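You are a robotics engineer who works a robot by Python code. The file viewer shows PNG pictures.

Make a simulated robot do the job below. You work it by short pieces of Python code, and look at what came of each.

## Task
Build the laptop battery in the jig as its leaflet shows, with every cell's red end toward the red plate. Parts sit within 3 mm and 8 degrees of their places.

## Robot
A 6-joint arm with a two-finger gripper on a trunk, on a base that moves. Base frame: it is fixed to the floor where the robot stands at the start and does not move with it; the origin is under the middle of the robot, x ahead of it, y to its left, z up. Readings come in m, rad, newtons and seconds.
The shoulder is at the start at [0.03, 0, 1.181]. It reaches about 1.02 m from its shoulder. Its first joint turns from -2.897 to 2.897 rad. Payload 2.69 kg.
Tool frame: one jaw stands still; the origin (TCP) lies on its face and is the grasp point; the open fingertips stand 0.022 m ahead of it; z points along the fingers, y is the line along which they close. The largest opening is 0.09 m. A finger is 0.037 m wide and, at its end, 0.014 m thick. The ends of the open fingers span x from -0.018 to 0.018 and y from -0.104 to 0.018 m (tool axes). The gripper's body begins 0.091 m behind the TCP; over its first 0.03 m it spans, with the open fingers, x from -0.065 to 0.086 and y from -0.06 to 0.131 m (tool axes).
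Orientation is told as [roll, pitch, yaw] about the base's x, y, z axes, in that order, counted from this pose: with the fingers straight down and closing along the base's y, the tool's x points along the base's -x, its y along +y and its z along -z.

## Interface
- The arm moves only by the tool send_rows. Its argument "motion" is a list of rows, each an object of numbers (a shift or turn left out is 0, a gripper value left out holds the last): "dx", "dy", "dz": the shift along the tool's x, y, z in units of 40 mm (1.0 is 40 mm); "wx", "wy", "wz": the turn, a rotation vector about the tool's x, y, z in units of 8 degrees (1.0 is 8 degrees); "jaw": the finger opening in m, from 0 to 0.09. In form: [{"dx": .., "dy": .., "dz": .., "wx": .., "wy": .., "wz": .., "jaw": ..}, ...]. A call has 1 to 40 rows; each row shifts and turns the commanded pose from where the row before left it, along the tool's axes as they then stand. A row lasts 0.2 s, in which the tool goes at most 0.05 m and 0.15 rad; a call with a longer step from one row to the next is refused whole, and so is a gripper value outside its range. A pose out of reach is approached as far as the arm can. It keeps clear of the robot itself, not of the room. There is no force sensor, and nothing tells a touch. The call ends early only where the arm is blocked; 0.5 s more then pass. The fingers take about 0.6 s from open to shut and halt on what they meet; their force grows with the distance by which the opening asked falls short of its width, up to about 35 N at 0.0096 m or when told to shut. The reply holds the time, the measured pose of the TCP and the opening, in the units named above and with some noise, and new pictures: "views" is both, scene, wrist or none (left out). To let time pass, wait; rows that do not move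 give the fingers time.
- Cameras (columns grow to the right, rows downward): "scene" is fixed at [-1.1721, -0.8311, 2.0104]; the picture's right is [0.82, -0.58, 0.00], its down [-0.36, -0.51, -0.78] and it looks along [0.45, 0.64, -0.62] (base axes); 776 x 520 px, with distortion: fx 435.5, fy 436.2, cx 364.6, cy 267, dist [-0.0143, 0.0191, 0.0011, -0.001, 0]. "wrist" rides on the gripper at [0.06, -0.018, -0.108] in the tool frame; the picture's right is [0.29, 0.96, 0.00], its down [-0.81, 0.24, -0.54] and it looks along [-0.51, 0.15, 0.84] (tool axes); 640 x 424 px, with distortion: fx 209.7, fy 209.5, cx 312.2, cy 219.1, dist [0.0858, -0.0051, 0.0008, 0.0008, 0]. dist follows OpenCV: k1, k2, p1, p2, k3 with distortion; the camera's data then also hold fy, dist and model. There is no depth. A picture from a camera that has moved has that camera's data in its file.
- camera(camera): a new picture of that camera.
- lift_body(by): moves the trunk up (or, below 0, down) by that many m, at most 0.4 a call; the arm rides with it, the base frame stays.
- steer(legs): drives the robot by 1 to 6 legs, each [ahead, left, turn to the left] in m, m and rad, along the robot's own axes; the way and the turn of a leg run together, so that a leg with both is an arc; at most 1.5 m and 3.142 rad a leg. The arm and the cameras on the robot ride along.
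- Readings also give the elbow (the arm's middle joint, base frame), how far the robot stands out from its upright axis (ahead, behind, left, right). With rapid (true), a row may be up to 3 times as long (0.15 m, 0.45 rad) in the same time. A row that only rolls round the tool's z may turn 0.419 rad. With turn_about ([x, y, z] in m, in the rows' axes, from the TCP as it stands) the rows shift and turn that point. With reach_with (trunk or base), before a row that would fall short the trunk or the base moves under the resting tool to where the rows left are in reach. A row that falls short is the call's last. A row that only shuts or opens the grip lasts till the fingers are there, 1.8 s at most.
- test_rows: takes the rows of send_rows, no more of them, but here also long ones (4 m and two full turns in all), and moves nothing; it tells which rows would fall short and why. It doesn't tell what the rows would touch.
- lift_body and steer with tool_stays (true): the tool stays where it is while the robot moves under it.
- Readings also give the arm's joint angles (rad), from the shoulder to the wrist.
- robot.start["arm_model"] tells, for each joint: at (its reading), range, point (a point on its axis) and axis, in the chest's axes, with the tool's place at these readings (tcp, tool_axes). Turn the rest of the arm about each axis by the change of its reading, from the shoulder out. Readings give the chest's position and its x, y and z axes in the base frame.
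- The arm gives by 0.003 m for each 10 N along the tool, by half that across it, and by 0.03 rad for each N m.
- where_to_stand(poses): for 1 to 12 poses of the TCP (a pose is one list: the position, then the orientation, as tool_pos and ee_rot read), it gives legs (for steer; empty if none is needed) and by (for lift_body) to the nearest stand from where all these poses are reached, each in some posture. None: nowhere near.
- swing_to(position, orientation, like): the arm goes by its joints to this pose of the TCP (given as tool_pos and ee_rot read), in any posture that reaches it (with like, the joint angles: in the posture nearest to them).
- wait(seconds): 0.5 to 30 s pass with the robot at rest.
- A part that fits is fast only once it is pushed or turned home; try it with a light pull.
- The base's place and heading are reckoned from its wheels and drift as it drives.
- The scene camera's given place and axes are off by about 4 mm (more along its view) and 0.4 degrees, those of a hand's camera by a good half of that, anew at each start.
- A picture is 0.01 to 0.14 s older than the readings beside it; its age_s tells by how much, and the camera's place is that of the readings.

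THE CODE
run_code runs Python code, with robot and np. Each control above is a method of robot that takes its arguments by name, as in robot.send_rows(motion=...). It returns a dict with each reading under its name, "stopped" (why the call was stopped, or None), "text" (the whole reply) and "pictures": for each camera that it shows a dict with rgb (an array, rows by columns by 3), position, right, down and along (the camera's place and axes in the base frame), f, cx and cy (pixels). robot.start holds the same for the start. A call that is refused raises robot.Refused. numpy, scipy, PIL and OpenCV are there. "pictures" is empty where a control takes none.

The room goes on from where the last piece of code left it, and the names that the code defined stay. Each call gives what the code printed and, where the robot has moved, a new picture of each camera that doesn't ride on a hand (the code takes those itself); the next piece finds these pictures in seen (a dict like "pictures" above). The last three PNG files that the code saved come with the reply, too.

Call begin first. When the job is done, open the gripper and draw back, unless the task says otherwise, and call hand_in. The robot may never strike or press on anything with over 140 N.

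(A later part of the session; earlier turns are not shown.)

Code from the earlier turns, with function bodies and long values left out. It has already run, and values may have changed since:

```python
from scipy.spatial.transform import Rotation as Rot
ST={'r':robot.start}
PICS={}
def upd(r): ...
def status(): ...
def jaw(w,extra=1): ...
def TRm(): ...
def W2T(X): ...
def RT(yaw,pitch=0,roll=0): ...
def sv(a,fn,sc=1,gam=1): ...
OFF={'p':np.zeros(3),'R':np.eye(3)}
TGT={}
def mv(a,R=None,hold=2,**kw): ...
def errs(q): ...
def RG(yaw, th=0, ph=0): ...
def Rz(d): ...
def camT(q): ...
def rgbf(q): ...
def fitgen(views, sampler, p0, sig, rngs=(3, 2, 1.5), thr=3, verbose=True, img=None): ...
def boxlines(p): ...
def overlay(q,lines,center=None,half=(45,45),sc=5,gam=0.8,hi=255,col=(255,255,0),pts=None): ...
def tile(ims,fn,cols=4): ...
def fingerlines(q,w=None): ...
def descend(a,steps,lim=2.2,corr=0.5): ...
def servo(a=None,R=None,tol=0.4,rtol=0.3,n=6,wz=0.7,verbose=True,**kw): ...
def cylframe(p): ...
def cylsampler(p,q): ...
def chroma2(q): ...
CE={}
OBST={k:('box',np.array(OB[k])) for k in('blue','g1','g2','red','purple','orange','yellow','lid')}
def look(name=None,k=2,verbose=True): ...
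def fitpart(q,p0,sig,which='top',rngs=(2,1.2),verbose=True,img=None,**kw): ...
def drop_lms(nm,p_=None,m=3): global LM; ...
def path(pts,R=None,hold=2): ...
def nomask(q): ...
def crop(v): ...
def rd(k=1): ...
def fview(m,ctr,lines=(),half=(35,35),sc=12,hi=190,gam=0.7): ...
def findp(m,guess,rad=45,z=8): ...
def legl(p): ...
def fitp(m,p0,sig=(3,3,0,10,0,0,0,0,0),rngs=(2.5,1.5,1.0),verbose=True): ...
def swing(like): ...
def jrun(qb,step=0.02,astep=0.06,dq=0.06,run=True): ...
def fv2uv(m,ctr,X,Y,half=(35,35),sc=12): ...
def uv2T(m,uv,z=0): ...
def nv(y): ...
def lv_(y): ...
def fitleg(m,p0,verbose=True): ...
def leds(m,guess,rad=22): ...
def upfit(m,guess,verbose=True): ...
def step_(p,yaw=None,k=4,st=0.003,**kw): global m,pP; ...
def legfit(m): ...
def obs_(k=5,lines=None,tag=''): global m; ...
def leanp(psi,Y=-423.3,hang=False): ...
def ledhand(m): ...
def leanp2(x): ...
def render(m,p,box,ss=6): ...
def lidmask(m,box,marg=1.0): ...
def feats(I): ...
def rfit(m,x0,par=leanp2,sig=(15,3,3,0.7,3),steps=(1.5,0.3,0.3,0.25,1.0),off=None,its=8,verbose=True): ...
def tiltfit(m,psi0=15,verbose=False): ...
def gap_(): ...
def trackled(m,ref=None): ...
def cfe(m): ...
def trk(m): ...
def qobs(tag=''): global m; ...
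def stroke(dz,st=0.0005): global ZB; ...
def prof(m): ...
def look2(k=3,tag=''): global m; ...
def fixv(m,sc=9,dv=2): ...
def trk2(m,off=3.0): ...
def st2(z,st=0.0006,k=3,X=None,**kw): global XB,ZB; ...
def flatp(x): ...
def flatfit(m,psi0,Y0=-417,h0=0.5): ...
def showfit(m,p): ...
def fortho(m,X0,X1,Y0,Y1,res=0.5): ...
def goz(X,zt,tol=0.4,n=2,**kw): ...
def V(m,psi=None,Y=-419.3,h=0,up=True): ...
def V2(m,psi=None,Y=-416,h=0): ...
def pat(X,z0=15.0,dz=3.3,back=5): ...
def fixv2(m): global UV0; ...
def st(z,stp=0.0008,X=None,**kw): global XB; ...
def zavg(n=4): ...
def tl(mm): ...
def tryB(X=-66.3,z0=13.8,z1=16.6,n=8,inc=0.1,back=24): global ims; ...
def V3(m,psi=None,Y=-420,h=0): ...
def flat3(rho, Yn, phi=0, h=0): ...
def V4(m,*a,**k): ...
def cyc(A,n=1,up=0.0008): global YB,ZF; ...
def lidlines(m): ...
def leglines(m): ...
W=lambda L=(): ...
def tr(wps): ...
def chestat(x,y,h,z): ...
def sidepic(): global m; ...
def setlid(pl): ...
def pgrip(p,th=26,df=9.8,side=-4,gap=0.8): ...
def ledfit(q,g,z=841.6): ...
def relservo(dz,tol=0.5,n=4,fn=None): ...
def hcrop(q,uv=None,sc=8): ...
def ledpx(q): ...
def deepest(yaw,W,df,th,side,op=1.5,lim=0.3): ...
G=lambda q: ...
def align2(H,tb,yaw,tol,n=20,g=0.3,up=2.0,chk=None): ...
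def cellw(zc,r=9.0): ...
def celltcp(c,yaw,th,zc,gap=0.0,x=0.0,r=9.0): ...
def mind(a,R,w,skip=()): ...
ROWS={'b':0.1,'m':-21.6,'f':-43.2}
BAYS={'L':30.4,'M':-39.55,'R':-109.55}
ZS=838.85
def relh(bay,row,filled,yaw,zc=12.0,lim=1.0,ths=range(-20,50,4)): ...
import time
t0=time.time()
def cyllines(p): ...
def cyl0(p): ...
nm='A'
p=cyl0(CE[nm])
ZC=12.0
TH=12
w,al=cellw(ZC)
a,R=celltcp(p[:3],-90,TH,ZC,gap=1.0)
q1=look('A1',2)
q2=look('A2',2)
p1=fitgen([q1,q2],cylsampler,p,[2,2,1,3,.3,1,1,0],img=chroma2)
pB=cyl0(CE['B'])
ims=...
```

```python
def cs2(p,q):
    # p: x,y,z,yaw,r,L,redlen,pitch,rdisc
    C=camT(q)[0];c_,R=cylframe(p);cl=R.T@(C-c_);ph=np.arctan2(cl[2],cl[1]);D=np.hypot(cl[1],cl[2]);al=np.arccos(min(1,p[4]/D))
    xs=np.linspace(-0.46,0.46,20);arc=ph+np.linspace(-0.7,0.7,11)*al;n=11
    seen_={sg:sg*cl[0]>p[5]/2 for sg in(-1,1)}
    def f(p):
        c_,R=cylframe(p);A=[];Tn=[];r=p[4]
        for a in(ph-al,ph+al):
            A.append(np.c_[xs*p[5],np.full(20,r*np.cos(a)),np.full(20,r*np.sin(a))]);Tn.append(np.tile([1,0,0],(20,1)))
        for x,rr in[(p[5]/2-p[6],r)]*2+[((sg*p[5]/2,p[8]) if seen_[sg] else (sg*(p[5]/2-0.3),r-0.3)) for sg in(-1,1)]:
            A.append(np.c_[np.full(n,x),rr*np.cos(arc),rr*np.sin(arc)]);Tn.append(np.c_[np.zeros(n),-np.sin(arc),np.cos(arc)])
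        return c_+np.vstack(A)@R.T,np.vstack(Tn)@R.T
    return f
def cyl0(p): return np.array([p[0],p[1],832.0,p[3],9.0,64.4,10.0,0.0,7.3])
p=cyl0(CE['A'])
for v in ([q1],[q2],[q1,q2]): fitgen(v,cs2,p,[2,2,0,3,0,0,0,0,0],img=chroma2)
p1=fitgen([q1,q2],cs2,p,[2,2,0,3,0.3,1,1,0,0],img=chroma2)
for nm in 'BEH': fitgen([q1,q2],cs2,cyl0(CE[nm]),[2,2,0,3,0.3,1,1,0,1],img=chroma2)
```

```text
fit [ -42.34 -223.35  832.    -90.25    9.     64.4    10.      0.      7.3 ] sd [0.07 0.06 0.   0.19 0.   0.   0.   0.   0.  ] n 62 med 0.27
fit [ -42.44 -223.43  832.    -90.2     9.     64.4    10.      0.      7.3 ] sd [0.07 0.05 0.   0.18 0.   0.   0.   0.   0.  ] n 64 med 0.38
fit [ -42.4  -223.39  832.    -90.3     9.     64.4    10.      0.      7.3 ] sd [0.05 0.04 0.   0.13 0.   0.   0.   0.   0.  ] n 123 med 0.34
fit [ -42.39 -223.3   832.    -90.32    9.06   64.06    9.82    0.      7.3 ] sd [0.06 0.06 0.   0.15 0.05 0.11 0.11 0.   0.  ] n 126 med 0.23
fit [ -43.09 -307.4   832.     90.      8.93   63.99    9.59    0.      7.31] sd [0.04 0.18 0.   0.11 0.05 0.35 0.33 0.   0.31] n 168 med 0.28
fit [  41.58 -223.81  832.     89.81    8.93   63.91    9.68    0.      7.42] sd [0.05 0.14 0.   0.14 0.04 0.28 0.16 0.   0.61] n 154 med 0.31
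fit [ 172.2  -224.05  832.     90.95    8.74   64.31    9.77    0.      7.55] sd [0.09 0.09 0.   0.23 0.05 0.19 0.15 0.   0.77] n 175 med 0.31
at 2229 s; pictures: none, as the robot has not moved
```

```python
def cyl0(p): return np.array([p[0],p[1],832.0,p[3],9.0,64.1,9.8,0.0,7.3])
pA=fitgen([q1,q2],cs2,cyl0(CE['A']),[2,2,0,3,0,0,0,0,0],img=chroma2)
drop_lms('A')
a,R=celltcp(pA[:3],-90,TH,ZC,gap=1.0)
def sv2(a,R=None,tol=(0.5,0.5,0.4),n=6,g=0.5,verbose=True):
    mv(a,R,step=0.008)
    for i in range(n):
        q=look(None,1,False);e,er=errs(q)
        if verbose: print('   ',i,e.round(2),er.round(2),q['nin'])
        if (np.abs(e)<tol).all() and np.abs(er).max()<0.45: return q,True
        if i==n-1: break
        OFF['p']=OFF['p']-TRm()@(np.where(np.abs(e)>1.3,0.75,g)*e)*1e-3
        if np.abs(er).max()>0.3: OFF['R']=Rot.from_rotvec(-0.5*TRm()@np.radians(er)).as_matrix()@OFF['R']
        mv(TGT['a'],test=False)
    return q,False
q,ok=sv2(a+[0,0,16],R,tol=(0.6,0.8,0.8))
q,ok=descend(a,[10,5,2])
tile([overlay(q,cyllines(pA)+fingerlines(q),center=pA[:3],half=(60,70),sc=6)],'/tmp/a.png',1)
```

```text
fit [ -42.37 -223.3   832.    -90.28    9.     64.1     9.8     0.      7.3 ] sd [0.05 0.04 0.   0.13 0.   0.   0.   0.   0.  ] n 123 med 0.24
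    0 [ 0.81  1.1  -0.25] [-0.03 -0.24  0.11] 61
    1 [0.08 0.83 0.36] [-0.07 -0.26 -0.01] 58
    2 [ 0.22  0.51 -0.19] [-0.04 -0.26 -0.  ] 59
  dz 10 err [ 0.82  0.71 -0.16] [-0.07 -0.28 -0.01] w 0.0213 inl 54
  dz 5 err [-0.26 -0.25 -0.01] [-0.07 -0.26 -0.02] w 0.0213 inl 53
  dz 2 err [ 0.74  0.86 -0.33] [-0.02 -0.19 -0.  ] w 0.0213 inl 50
at 2234 s; pictures: scene, a.png
```

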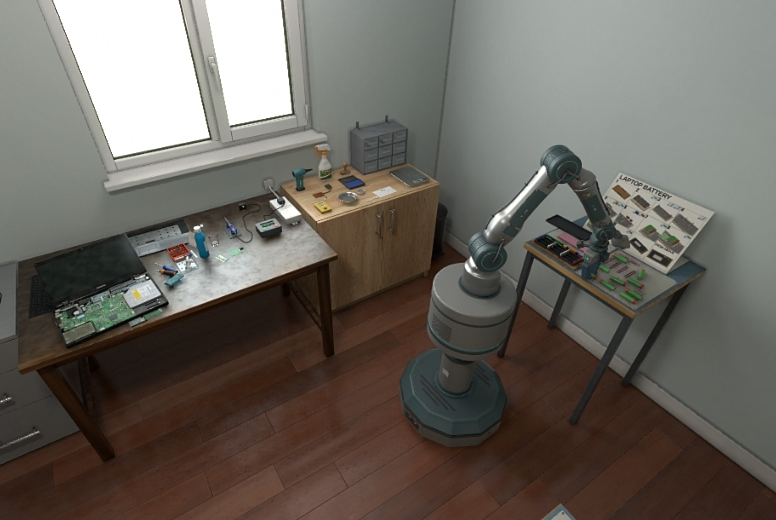

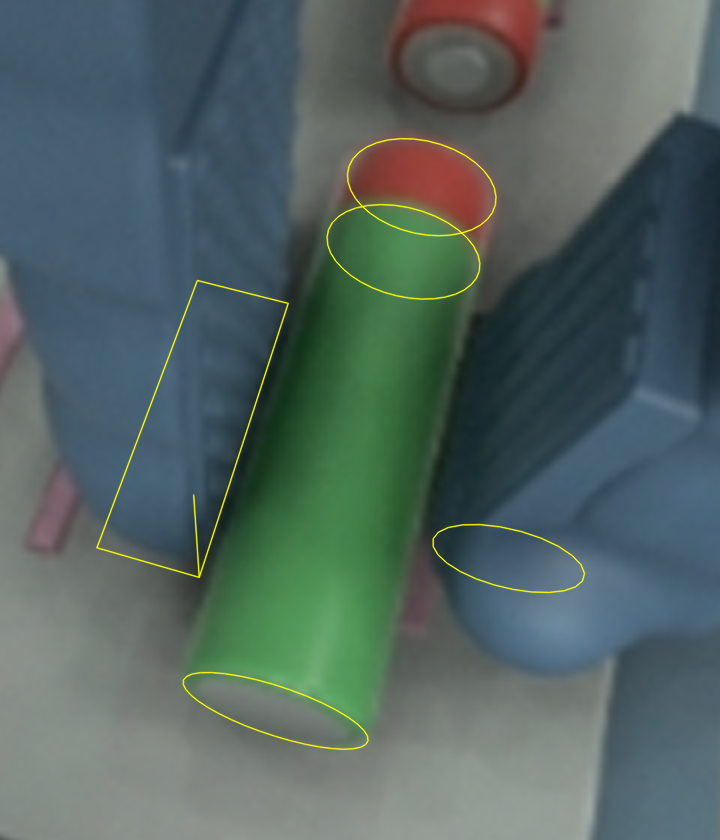

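```python
def c2H(q,p):
    c_,R=cylframe(p);Rt=TRm().T@q['R'];return dict(t=Rt.T@(c_-W2T(q['P'])),ax=Rt.T@R[:,0])
def H2c(q,H):
    Rt=TRm().T@q['R'];ax=Rt@H['ax'];p=cyl0([0,0,0,0]);p[:3]=W2T(q['P'])+Rt@H['t'];p[3]=np.degrees(np.arctan2(ax[1],ax[0]));p[7]=np.degrees(np.arcsin(ax[2]));return p
def heldcell(q,H,sig=(1,1,1.5,2,0,0,0,1.5,0),verbose=True):
    p=fitgen([nomask(q)],cs2,H2c(q,H),sig,rngs=(2,1.2),img=chroma2,verbose=False);H1=c2H(q,p)
    if verbose: print('  held',H1['t'].round(2),'axis tilt',np.degrees(H1['ax'][1:]).round(2),'w',q['jaw'],'world',p[[0,1,2,3,7]].round(2))
    return H1,p
a,R=celltcp(pA[:3],-90,TH,ZC,gap=0.3)
q,ok=sv2(a,R,tol=(0.7,0.9,0.45),n=4)
print(jaw((w-3)*1e-3,2))
q=look(None,2);H0=c2H(q,pA);print(H0)
H1,p=heldcell(q,H0)
mv(a+[0,0,8],step=0.004)
q=look(None,2);H1,p=heldcell(q,H1);qs=[q]
for i in range(3):
    upd(robot.wait(seconds=4));q=look(None,2,False);H1,p=heldcell(q,H1)
tile([overlay(v,cyllines(H2c(v,H1)),center=p[:3],half=(60,70),sc=6) for v in (qs[0],q)],'/tmp/a.png',2)
```

```text
0 [ 0.53  0.32 -0.85] [-0.03 -0.25 -0.02] 52
    1 [1.01 0.92 0.03] [-0.03 -0.22 -0.02] 51
    2 [ 0.66 -0.25 -0.4 ] [-0.04 -0.23 -0.01] 51
0.0171
inl 51 T [ -35.62 -223.35  846.35] rpyT [ 12.11   0.05 -90.01] sd [0.24 0.16 0.33] vs reading [ 2.7 -0.4  0. ] vs cmd [ 2.3  0.8 -0.3] w 0.0171
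{'t': array([ 0.0285, -9.6132, 12.6124]), 'ax': array([-1.    , -0.0043, -0.0018])}
  held [-0.21 -9.34 12.17] axis tilt [ 0.05 -0.11] w 0.0171 world [ -42.2  -223.54  832.49  -89.98    0.07]
inl 55 T [ -34.64 -223.11  853.11] rpyT [ 12.21   0.02 -90.01] sd [0.12 0.11 0.26] vs reading [ 2.  -0.7 -0.8] vs cmd [ 3.3  1.1 -1.5] w 0.0171
  held [-0.3  -9.39 12.33] axis tilt [-0.   -0.31] w 0.0171 world [ -41.2  -223.4   839.07  -90.08    0.28]
  held [-0.38 -9.37 12.49] axis tilt [-0.03 -0.44] w 0.0171 world [ -41.06 -223.48  838.89  -90.12    0.42]
  held [-0.35 -9.39 12.47] axis tilt [-0.03 -0.43] w 0.0171 world [ -41.1  -223.48  838.86  -90.11    0.42]
  held [-0.4  -9.36 12.55] axis tilt [-0.07 -0.55] w 0.0171 world [ -41.04 -223.5   838.82  -90.18    0.52]
at 2250 s; pictures: scene, a.png
```

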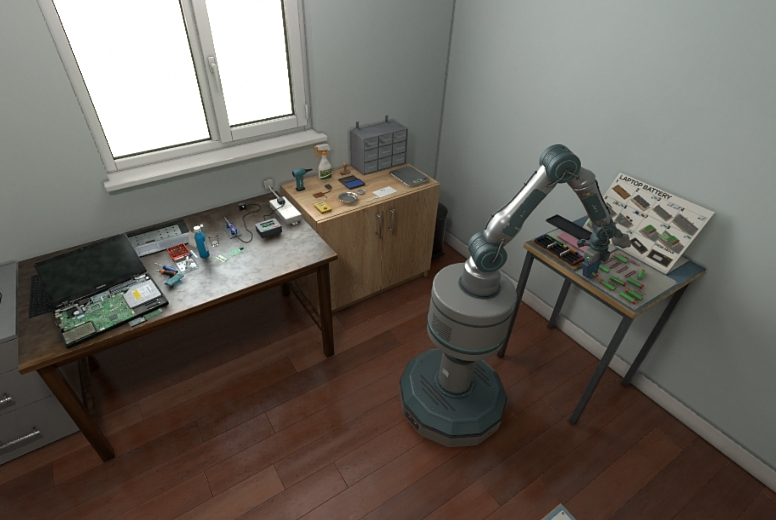

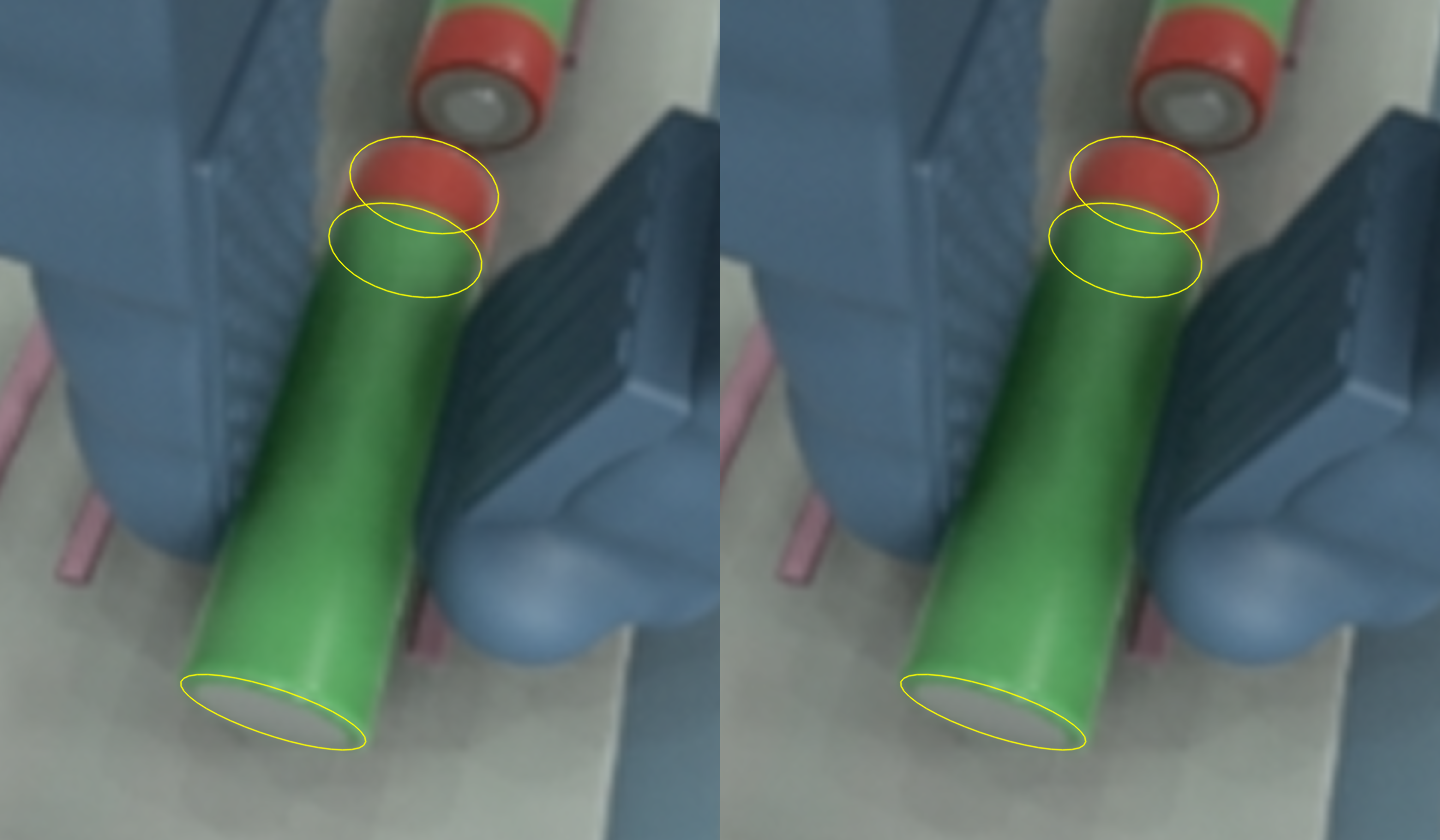

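```python
OBST.pop('A')
HC=dict(t=np.array([-0.15,-9.5,12.4]),ax=np.array([-1.,0,0]))
def heldtcp(H,c,th,yaw=-90):
    R=RG(yaw,th);Rt=TRm().T@R;return np.array(c,float)-Rt@H['t'],R
a0=TGT['a'].copy()
c=np.array([ROWS['b'],BAYS['L']+0.28,ZS])
a1,R1=heldtcp(HC,c+[0,0,40],24)
path([[a0[0],a0[1],890],[a1[0],-180,a1[2]]],[TGT['R'],TGT['R']],hold=0)
mv(a1,R1,step=0.03)
q,ok=sv2(a1,R1,tol=(1,1,1),n=3)
q1=look('LA1',2);heldcell(q1,HC)
a2,_=heldtcp(HC,c+[0,0,25],24)
print(mind(a2,R1,17))
q,ok=sv2(a2,R1,tol=(0.7,0.7,0.7),n=3)
q2=look('LA2',2);heldcell(q2,HC)
sv(rgbf(q2)[::-1,::-1],'/tmp/b.png',2,gam=0.75)
tile([overlay(v,cyllines(H2c(v,HC))+boxlines(OBST['blue'][1])+boxlines(OBST['g1'][1]),center=c+[-10,0,10],half=(80,80),sc=5) for v in (q1,q2)],'/tmp/a.png',2)
status()
```

```text
0 [ 0.16  1.31 -0.16] [-0.08 -0.34 -0.13] 118
    1 [-0.12  0.8  -0.83] [-0.1  -0.34 -0.14] 119
inl 119 T [  3.62  31.64 893.21] rpyT [ 24.34  -0.1  -90.14] sd [0.04 0.09 0.18] vs reading [ 0.3 -2.2  0.5] vs cmd [ 2.9  2.7 -1.7] w 0.0171
  held [-0.05 -9.55 12.05] axis tilt [-0.23 -0.28] w 0.0171 world [ -0.12  31.57 878.29 -90.46   0.26]
(np.float64(12.705643605897832), 'fixed:pcb')
    0 [-0.26 -0.3  -0.67] [-0.06 -0.34 -0.13] 124
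inl 124 T [  3.48  30.52 878.37] rpyT [ 24.34  -0.06 -90.13] sd [0.04 0.08 0.17] vs reading [ 0.4 -0.2  1.4] vs cmd [ 2.8  1.6 -1.5] w 0.0171
  held [-0.28 -9.53 12.42] axis tilt [-0.09 -0.83] w 0.0171 world [ -0.09  30.24 863.13 -90.55   0.78]
t 2255.7 pos [0.509  0.0132 0.8764] rpy [ 24.41  -0.11 -96.03] w 0.0171 q [-0.09  0.27  0.    2.26 -0.29  0.2   1.98]
at 2256 s; pictures: scene, b.png, a.png
```

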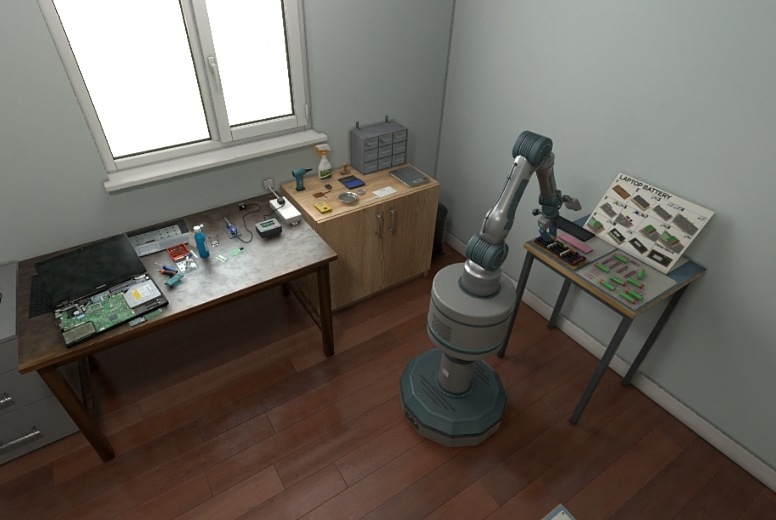

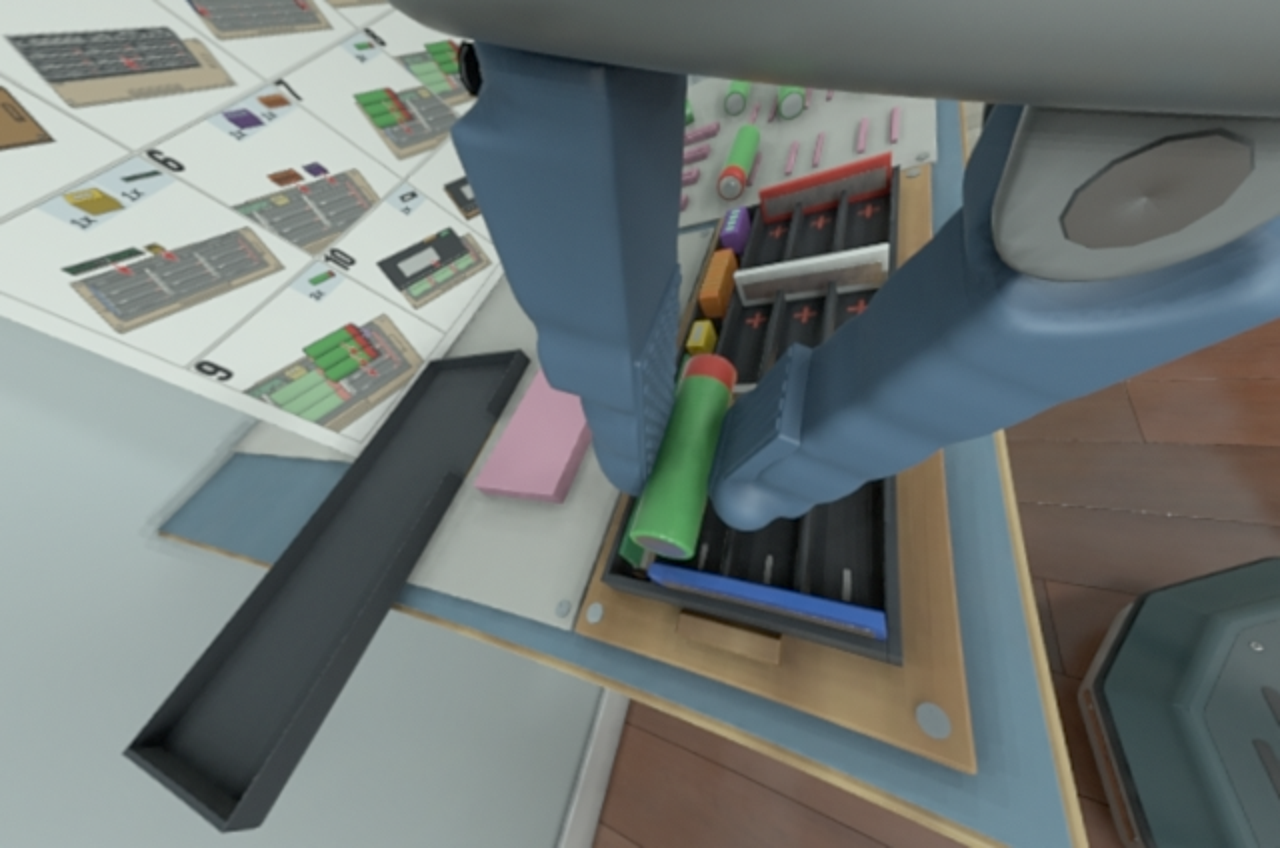

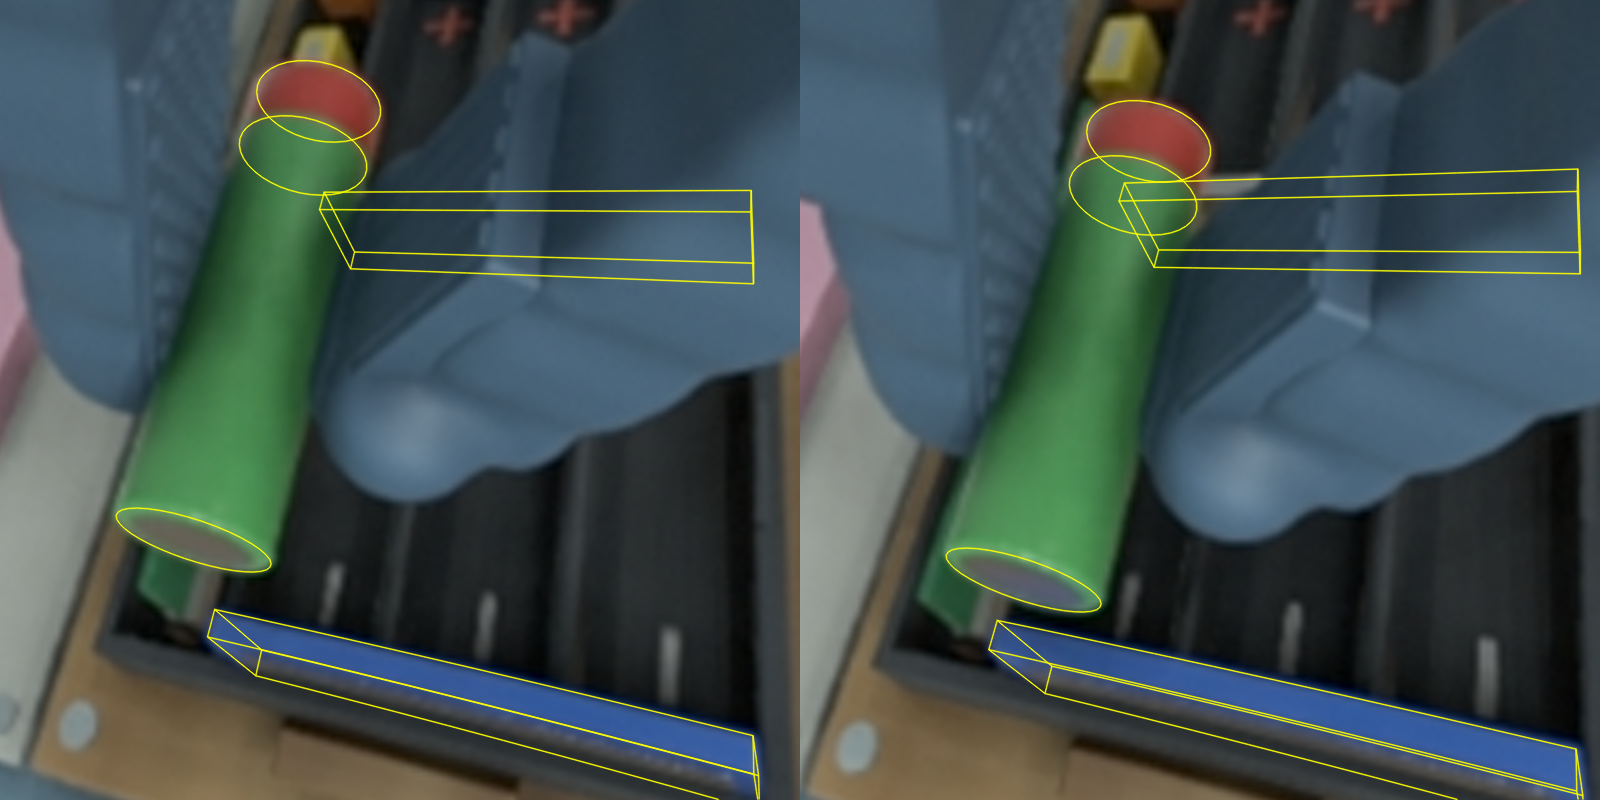

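```python
print([k for k in PICS][-12:])
for k in ('blue','g1','g2','red'):
    for vn in ('now','LA1','LA2','A1'):
        try:
            p=fitpart(PICS[vn],OBST[k][1],[0,1,0,1,0,0.5,0,0,0],verbose=False,rngs=(1.5,1.0))
            print(k,vn,p[[1,3,5]].round(2))
        except Exception as e: print(k,vn,'-')
tile([overlay(q2,boxlines(OBST['blue'][1])[:4],center=np.array([-5,65,848.5]),half=(30,22),sc=12),overlay(q2,boxlines(OBST['g1'][1])[:4],center=np.array([-8,-4,848.5]),half=(30,22),sc=12),
 overlay(q2,boxlines(OBST['g2'][1])[:4],center=np.array([-8,-74,848.5]),half=(30,22),sc=12),overlay(q2,boxlines(OBST['red'][1])[:4],center=np.array([-18,-144,848.5]),half=(30,22),sc=12)],'/tmp/a.png',2)
```

```text
['t1', 'jaw0.06', 'jaw0.04', 'jaw0.03', 'jaw0.02', 'jaw0.01', 'jaw0.0', 'now', 'A1', 'A2', 'LA1', 'LA2']
blue now -
blue LA1 [65.54  0.24  3.59]
blue LA2 [65.42  0.35  3.68]
blue A1 -
g1 now [-3.66  0.05  3.98]
g1 LA1 [-4.75 -0.09  3.73]
g1 LA2 [-4.27  0.16  3.69]
g1 A1 -
g2 now [-73.8    0.04   3.97]
g2 LA1 [-75.47   0.4    4.05]
g2 LA2 [-75.57   0.2    4.13]
g2 A1 -
red now [-143.72    0.03    3.78]
red LA1 [-146.2     0.91    0.69]
red LA2 [-146.26    1.28    0.65]
red A1 [-144.1     0.13    3.46]
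at 2256 s; pictures: a.png
```

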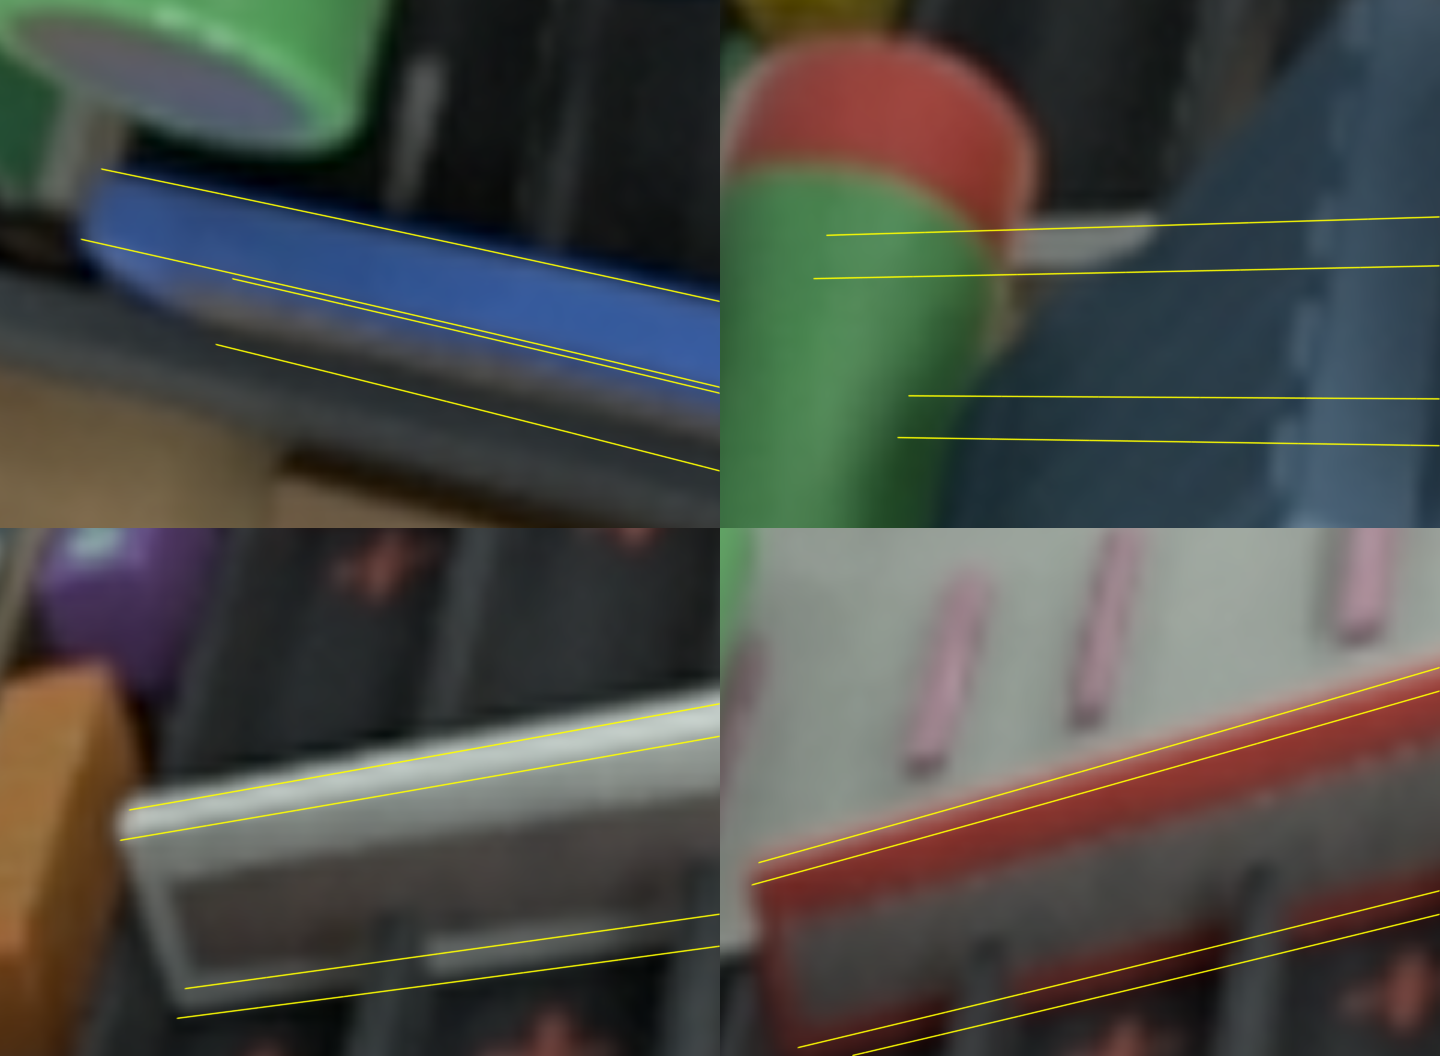

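```python
BAYS={'L':30.3,'M':-39.65,'R':-109.6}
def cerr(q,H,c):
    p=H2c(q,H);return p[:3]-c,np.array([(p[3]+90+180)%360-180,p[7]])
def calign(H,c,th,tol=(0.6,0.3,0.8),n=10,g=0.4,verbose=True):
    a,R=heldtcp(H,c,th)
    for i in range(n):
        mv(a,R,step=0.006,test=False)
        q=look(None,1,False);e,er=errs(q);eb,erb=cerr(q,H,c)
        if verbose: print('   ',i,eb.round(2),erb.round(2),er.round(2),q['nin'])
        if (np.abs(eb)<tol).all() and np.abs(erb).max()<0.5: return q,True
        OFF['p']=OFF['p']-TRm()@(np.where(np.abs(eb)>1.3,0.75,g)*eb)*1e-3
        if np.abs(er).max()>0.25: OFF['R']=Rot.from_rotvec(-0.5*TRm()@np.radians(er)).as_matrix()@OFF['R']
    return q,False
def cstep(H,c,th):
    a,R=heldtcp(H,c,th);mv(a,R,step=0.003,test=False);q=look(None,2,False);eb,erb=cerr(q,H,c);print('step to',c.round(2),'err',eb.round(2),erb.round(2));H1,p=heldcell(q,H);return q,eb,H1
c=np.array([ROWS['b'],BAYS['L']+0.28,ZS])
q,ok=calign(HC,c+[0,0,21.5],24)
if ok:
    q,eb,H1=cstep(HC,c+[0,0,17],24)
    tile([overlay(q,[],center=c+[0,33,14],half=(25,20),sc=14),overlay(q,[],center=c+[0,-33,14],half=(25,20),sc=14)],'/tmp/a.png',2)
```

```text
0 [-0.5  -0.54  0.23] [-0.11  0.08] [-0.08 -0.33 -0.11] 123
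    1 [ 0.13 -0.51  0.92] [-0.08 -0.15] [ 0.15  0.13 -0.08] 122
    2 [-0.02 -0.54  1.1 ] [-0.1  -0.16] [ 0.16  0.14 -0.1 ] 122
    3 [-0.99 -0.25  0.21] [-0.12 -0.18] [ 0.18  0.19 -0.12] 124
    4 [ 0.02 -0.25  0.73] [-0.09 -0.17] [ 0.17  0.14 -0.09] 122
step to [  0.1   30.58 855.85] err [0.5  0.5  0.64] [-0.12 -0.17]
  held [-0.57 -9.37 12.93] axis tilt [ 0.17 -1.39] w 0.0171 world [  0.93  30.66 856.06 -90.53   1.17]
at 2261 s; pictures: scene, a.png
```

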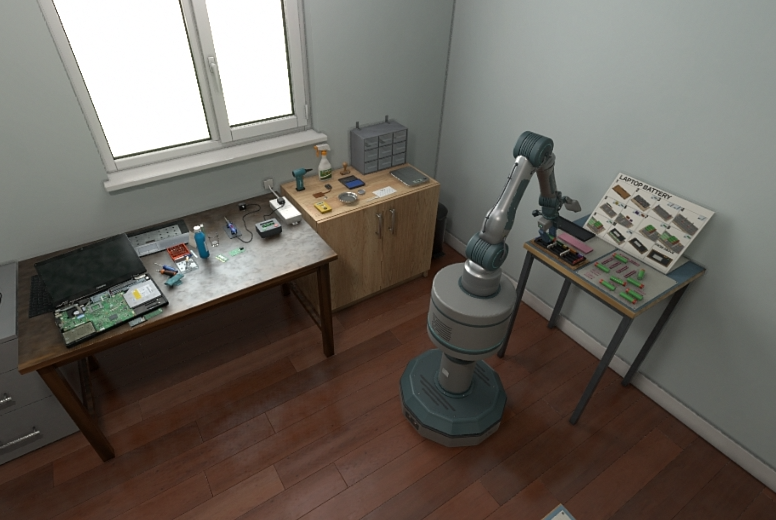

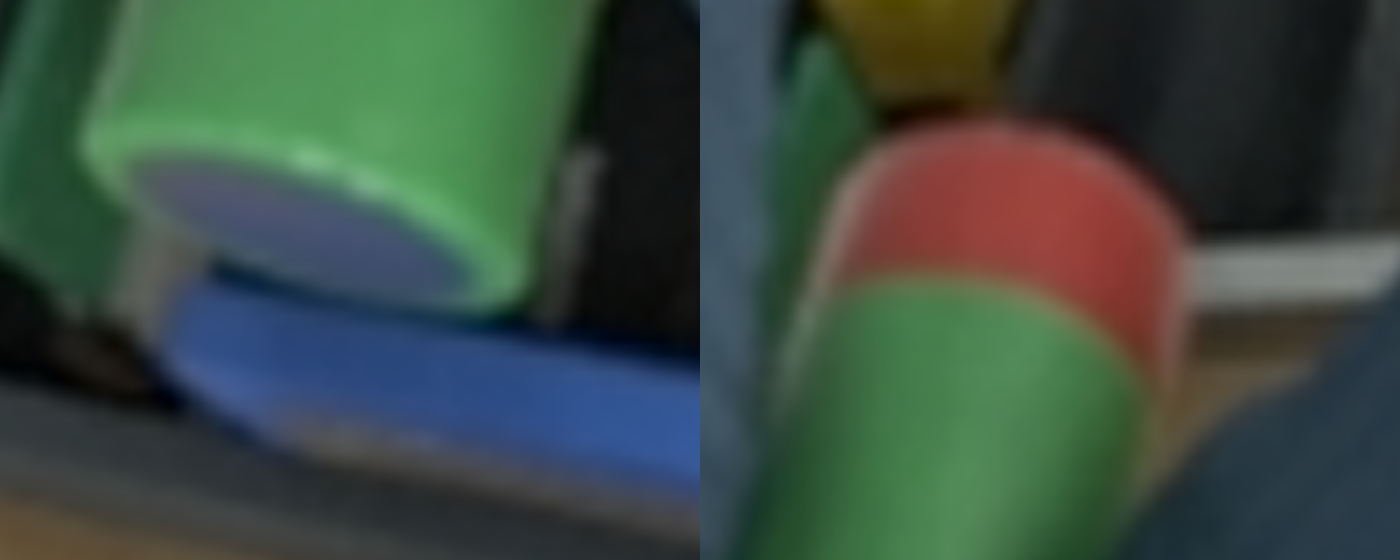

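```python
q,eb,H1=cstep(HC,c+[0,0,14.5],24)
print(mind(*heldtcp(HC,c+[0,0,12.5],24),17),mind(*heldtcp(HC,c+[0,0,12.5],24),20.7))
tile([overlay(q,[],center=c+[0,33,14],half=(25,20),sc=14),overlay(q,[],center=c+[0,-33,14],half=(25,20),sc=14)],'/tmp/a.png',2)
```

```text
step to [  0.1   30.58 853.35] err [0.02 0.18 0.48] [-0.08 -0.16]
  held [-0.62 -9.33 12.96] axis tilt [ 0.17 -1.45] w 0.0171 world [  0.5   30.29 853.38 -90.52   1.23]
(np.float64(1.2644013609380431), 'fixed:pcb') (np.float64(1.2644013609380431), 'fixed:pcb')
at 2261 s; pictures: scene, a.png
```

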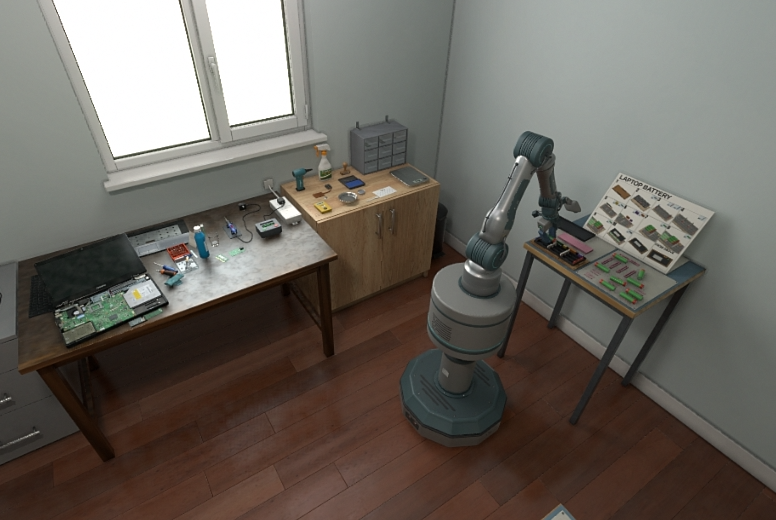

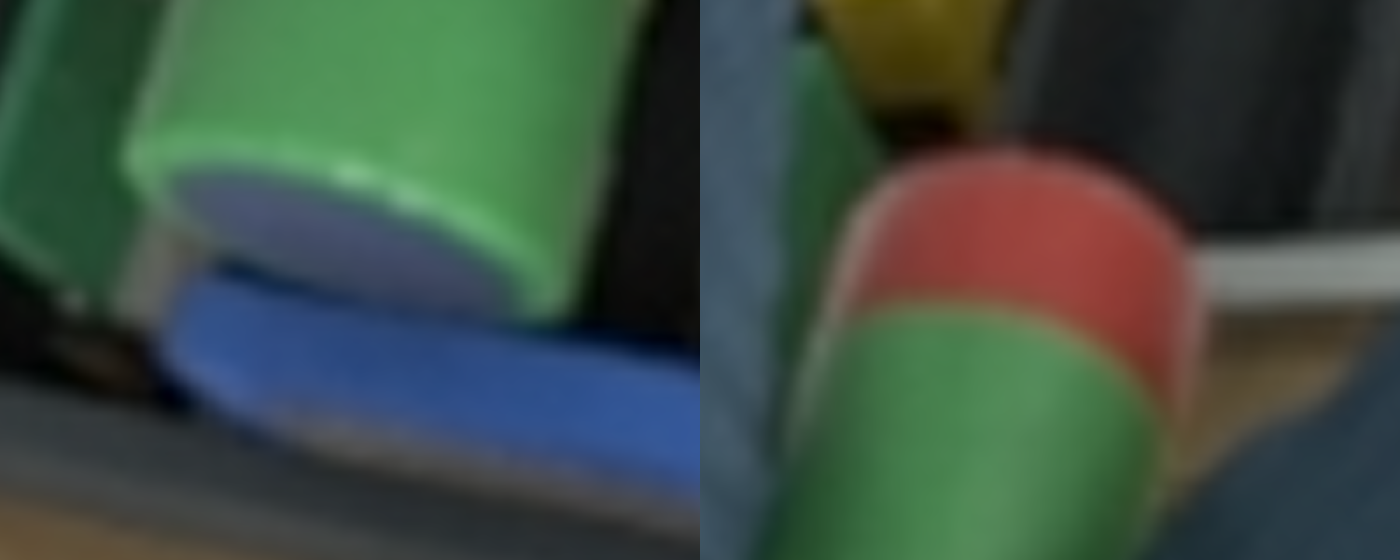

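```python
q,ok=calign(HC,c+[0,0,12.3],24,tol=(0.45,0.8,0.7),n=4,g=0.3)
print(jaw(0.0215,3))
q=look('rel',2)
ps=cyl0([c[0],c[1],0,-90]);ps[2]=ZS
p=fitgen([q],cs2,ps,[1,1,1.5,2,0,0,0,1,0],img=chroma2)
mv(TGT['a']+[0,0,15],step=0.008)
q2=look('rel2',2)
p=fitgen([q,q2],cs2,ps,[1,1,1.5,2,0,0,0,1,0],img=chroma2)
tile([overlay(v,cyllines(ps),center=c+[-5,0,0],half=(60,70),sc=6) for v in (q,q2)],'/tmp/a.png',2)
```

```text
0 [ 0.43 -0.22 -0.53] [-0.12 -0.2 ] [ 0.2   0.1  -0.12] 120
0.0218
inl 113 T [  3.84  30.55 865.81] rpyT [ 23.81   0.19 -90.15] sd [0.04 0.09 0.15] vs reading [ 0.5 -0.4 -0.4] vs cmd [ 2.6  0.9 -0.4] w 0.0218
fit [  0.11  30.97 839.86 -90.02   9.    64.1    9.8   -0.14   7.3 ] sd [0.26 0.3  0.51 0.36 0.   0.   0.   0.57 0.  ] n 72 med 0.49
inl 122 T [  3.66  31.72 881.09] rpyT [ 23.79   0.17 -90.18] sd [0.04 0.08 0.16] vs reading [ 0.7 -1.2  1.2] vs cmd [ 2.4  2.1 -0.1] w 0.0218
fit [  0.05  31.05 840.14 -90.02   9.    64.1    9.8   -0.21   7.3 ] sd [0.2  0.23 0.42 0.27 0.   0.   0.   0.48 0.  ] n 128 med 0.48
at 2264 s; pictures: scene, a.png
```

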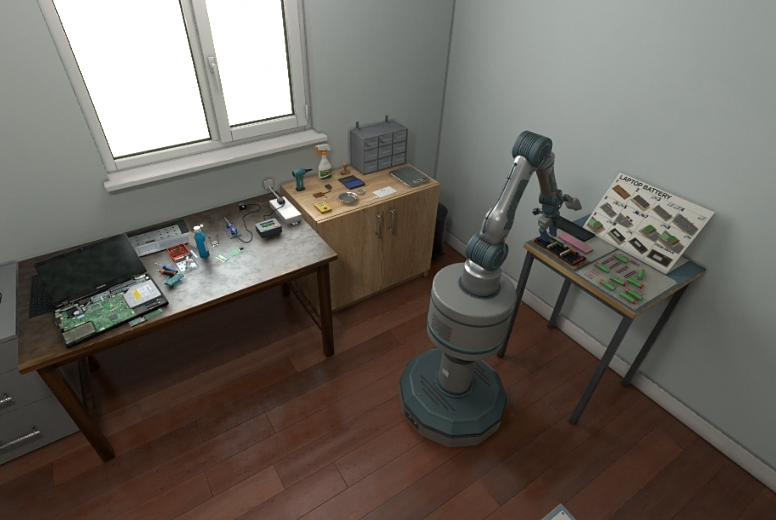

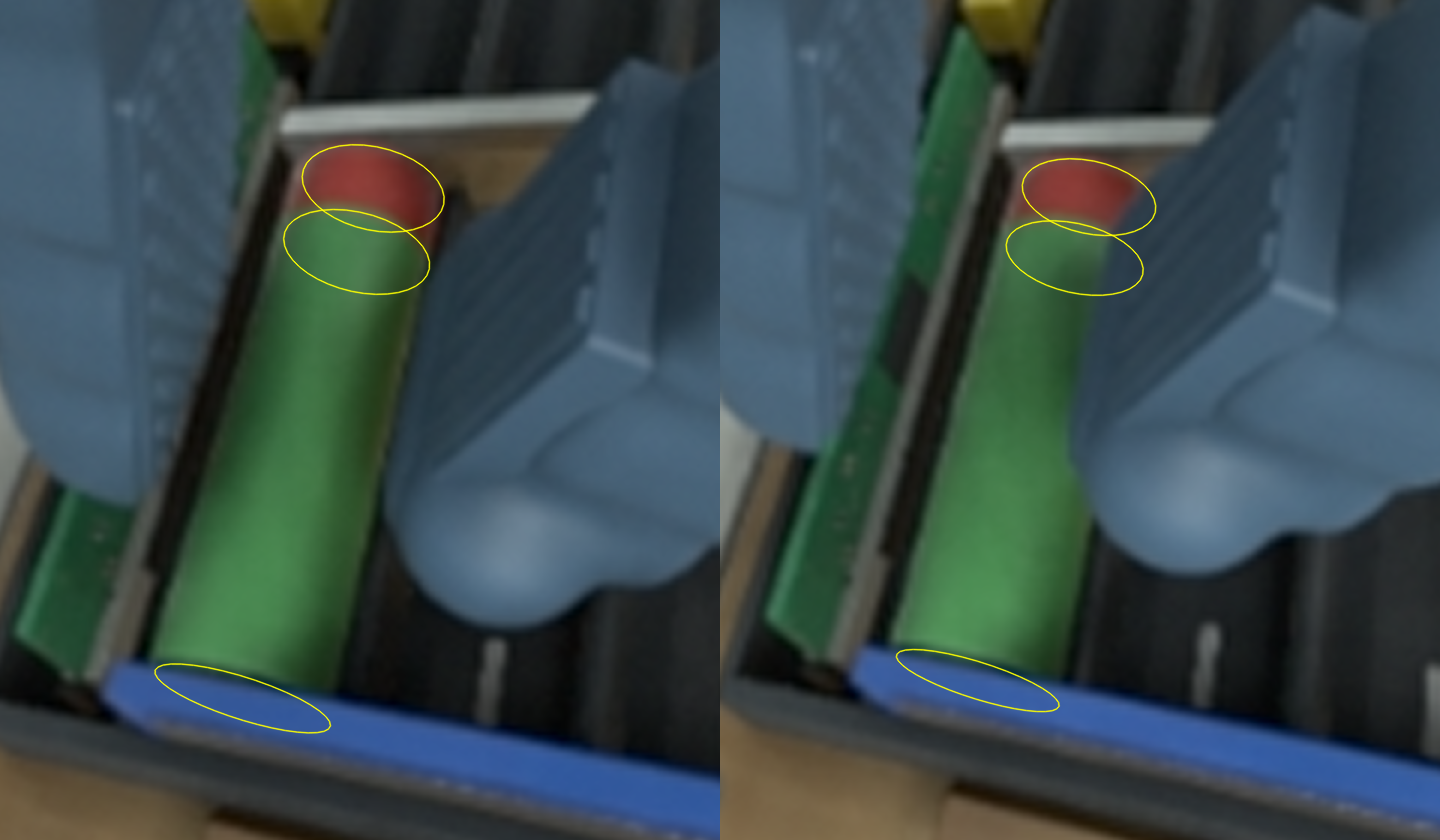

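```python
OBST['Lb']=('cyl',ps[:8].copy())
def press2(xy,ztop,steps=(2,0,-2,-4),yaw=-90):
    R=RT(yaw);a=np.r_[xy,ztop+22]-Rz(yaw)@[0,5.8,0]
    if TGT['a'][2]<a[2]+12: mv([TGT['a'][0],TGT['a'][1],a[2]+14],hold=0)
    mv(a+[0,0,14],R,hold=0)
    if ST['r']['width']>0.002: jaw(0)
    sv2(a+[0,0,6],tol=(0.8,1.5,0.8),n=4,verbose=False)
    zs=[]
    for dz in steps:
        mv(a+[0,0,dz],step=0.003);q=look(None,1,False);zs.append(W2T(q['P'])[2]-22);print('  press',dz,'tip z %.2f'%zs[-1],errs(q)[0].round(1),errs(q)[1].round(2),q['nin'])
    mv(a+[0,0,16],step=0.006);return q
q=press2((ROWS['b'],BAYS['L']),847.85,steps=(2,0,-2,-4,-6))
jaw(0.03)
q2=look('p2',2)
p=fitgen([q2],cs2,ps,[1,1,1.5,2,0,0,0,1,0],img=chroma2)
tile([overlay(v,cyllines(ps),center=c+[-5,0,0],half=(60,70),sc=6) for v in (q,q2)],'/tmp/a.png',2)
```

```text
press 2 tip z 849.72 [-0.8 -0.1 -0.1] [ 0.09  0.18 -0.1 ] 93
  press 0 tip z 848.40 [-0.7  0.7  0.6] [ 0.09  0.1  -0.07] 93
  press -2 tip z 848.47 [0.1 0.8 2.6] [ 0.16  0.01 -0.09] 91
  press -4 tip z 848.02 [0.7 0.7 4.2] [ 0.15 -0.28 -0.07] 97
  press -6 tip z 847.85 [0.9 0.6 6. ] [ 0.12 -0.28 -0.07] 94
inl 145 T [ -5.45  30.67 885.5 ] rpyT [ -0.22   0.07 -90.07] sd [0.05 0.08 0.13] vs reading [ 2.4 -1.7 -0.2] vs cmd [ 2.7  1.5 -0.2] w 0.03
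fit [  0.11  31.03 839.56 -89.91   9.    64.1    9.8   -0.4    7.3 ] sd [0.09 0.29 0.72 0.22 0.   0.   0.   0.68 0.  ] n 51 med 0.46
at 2274 s; pictures: scene, a.png
```

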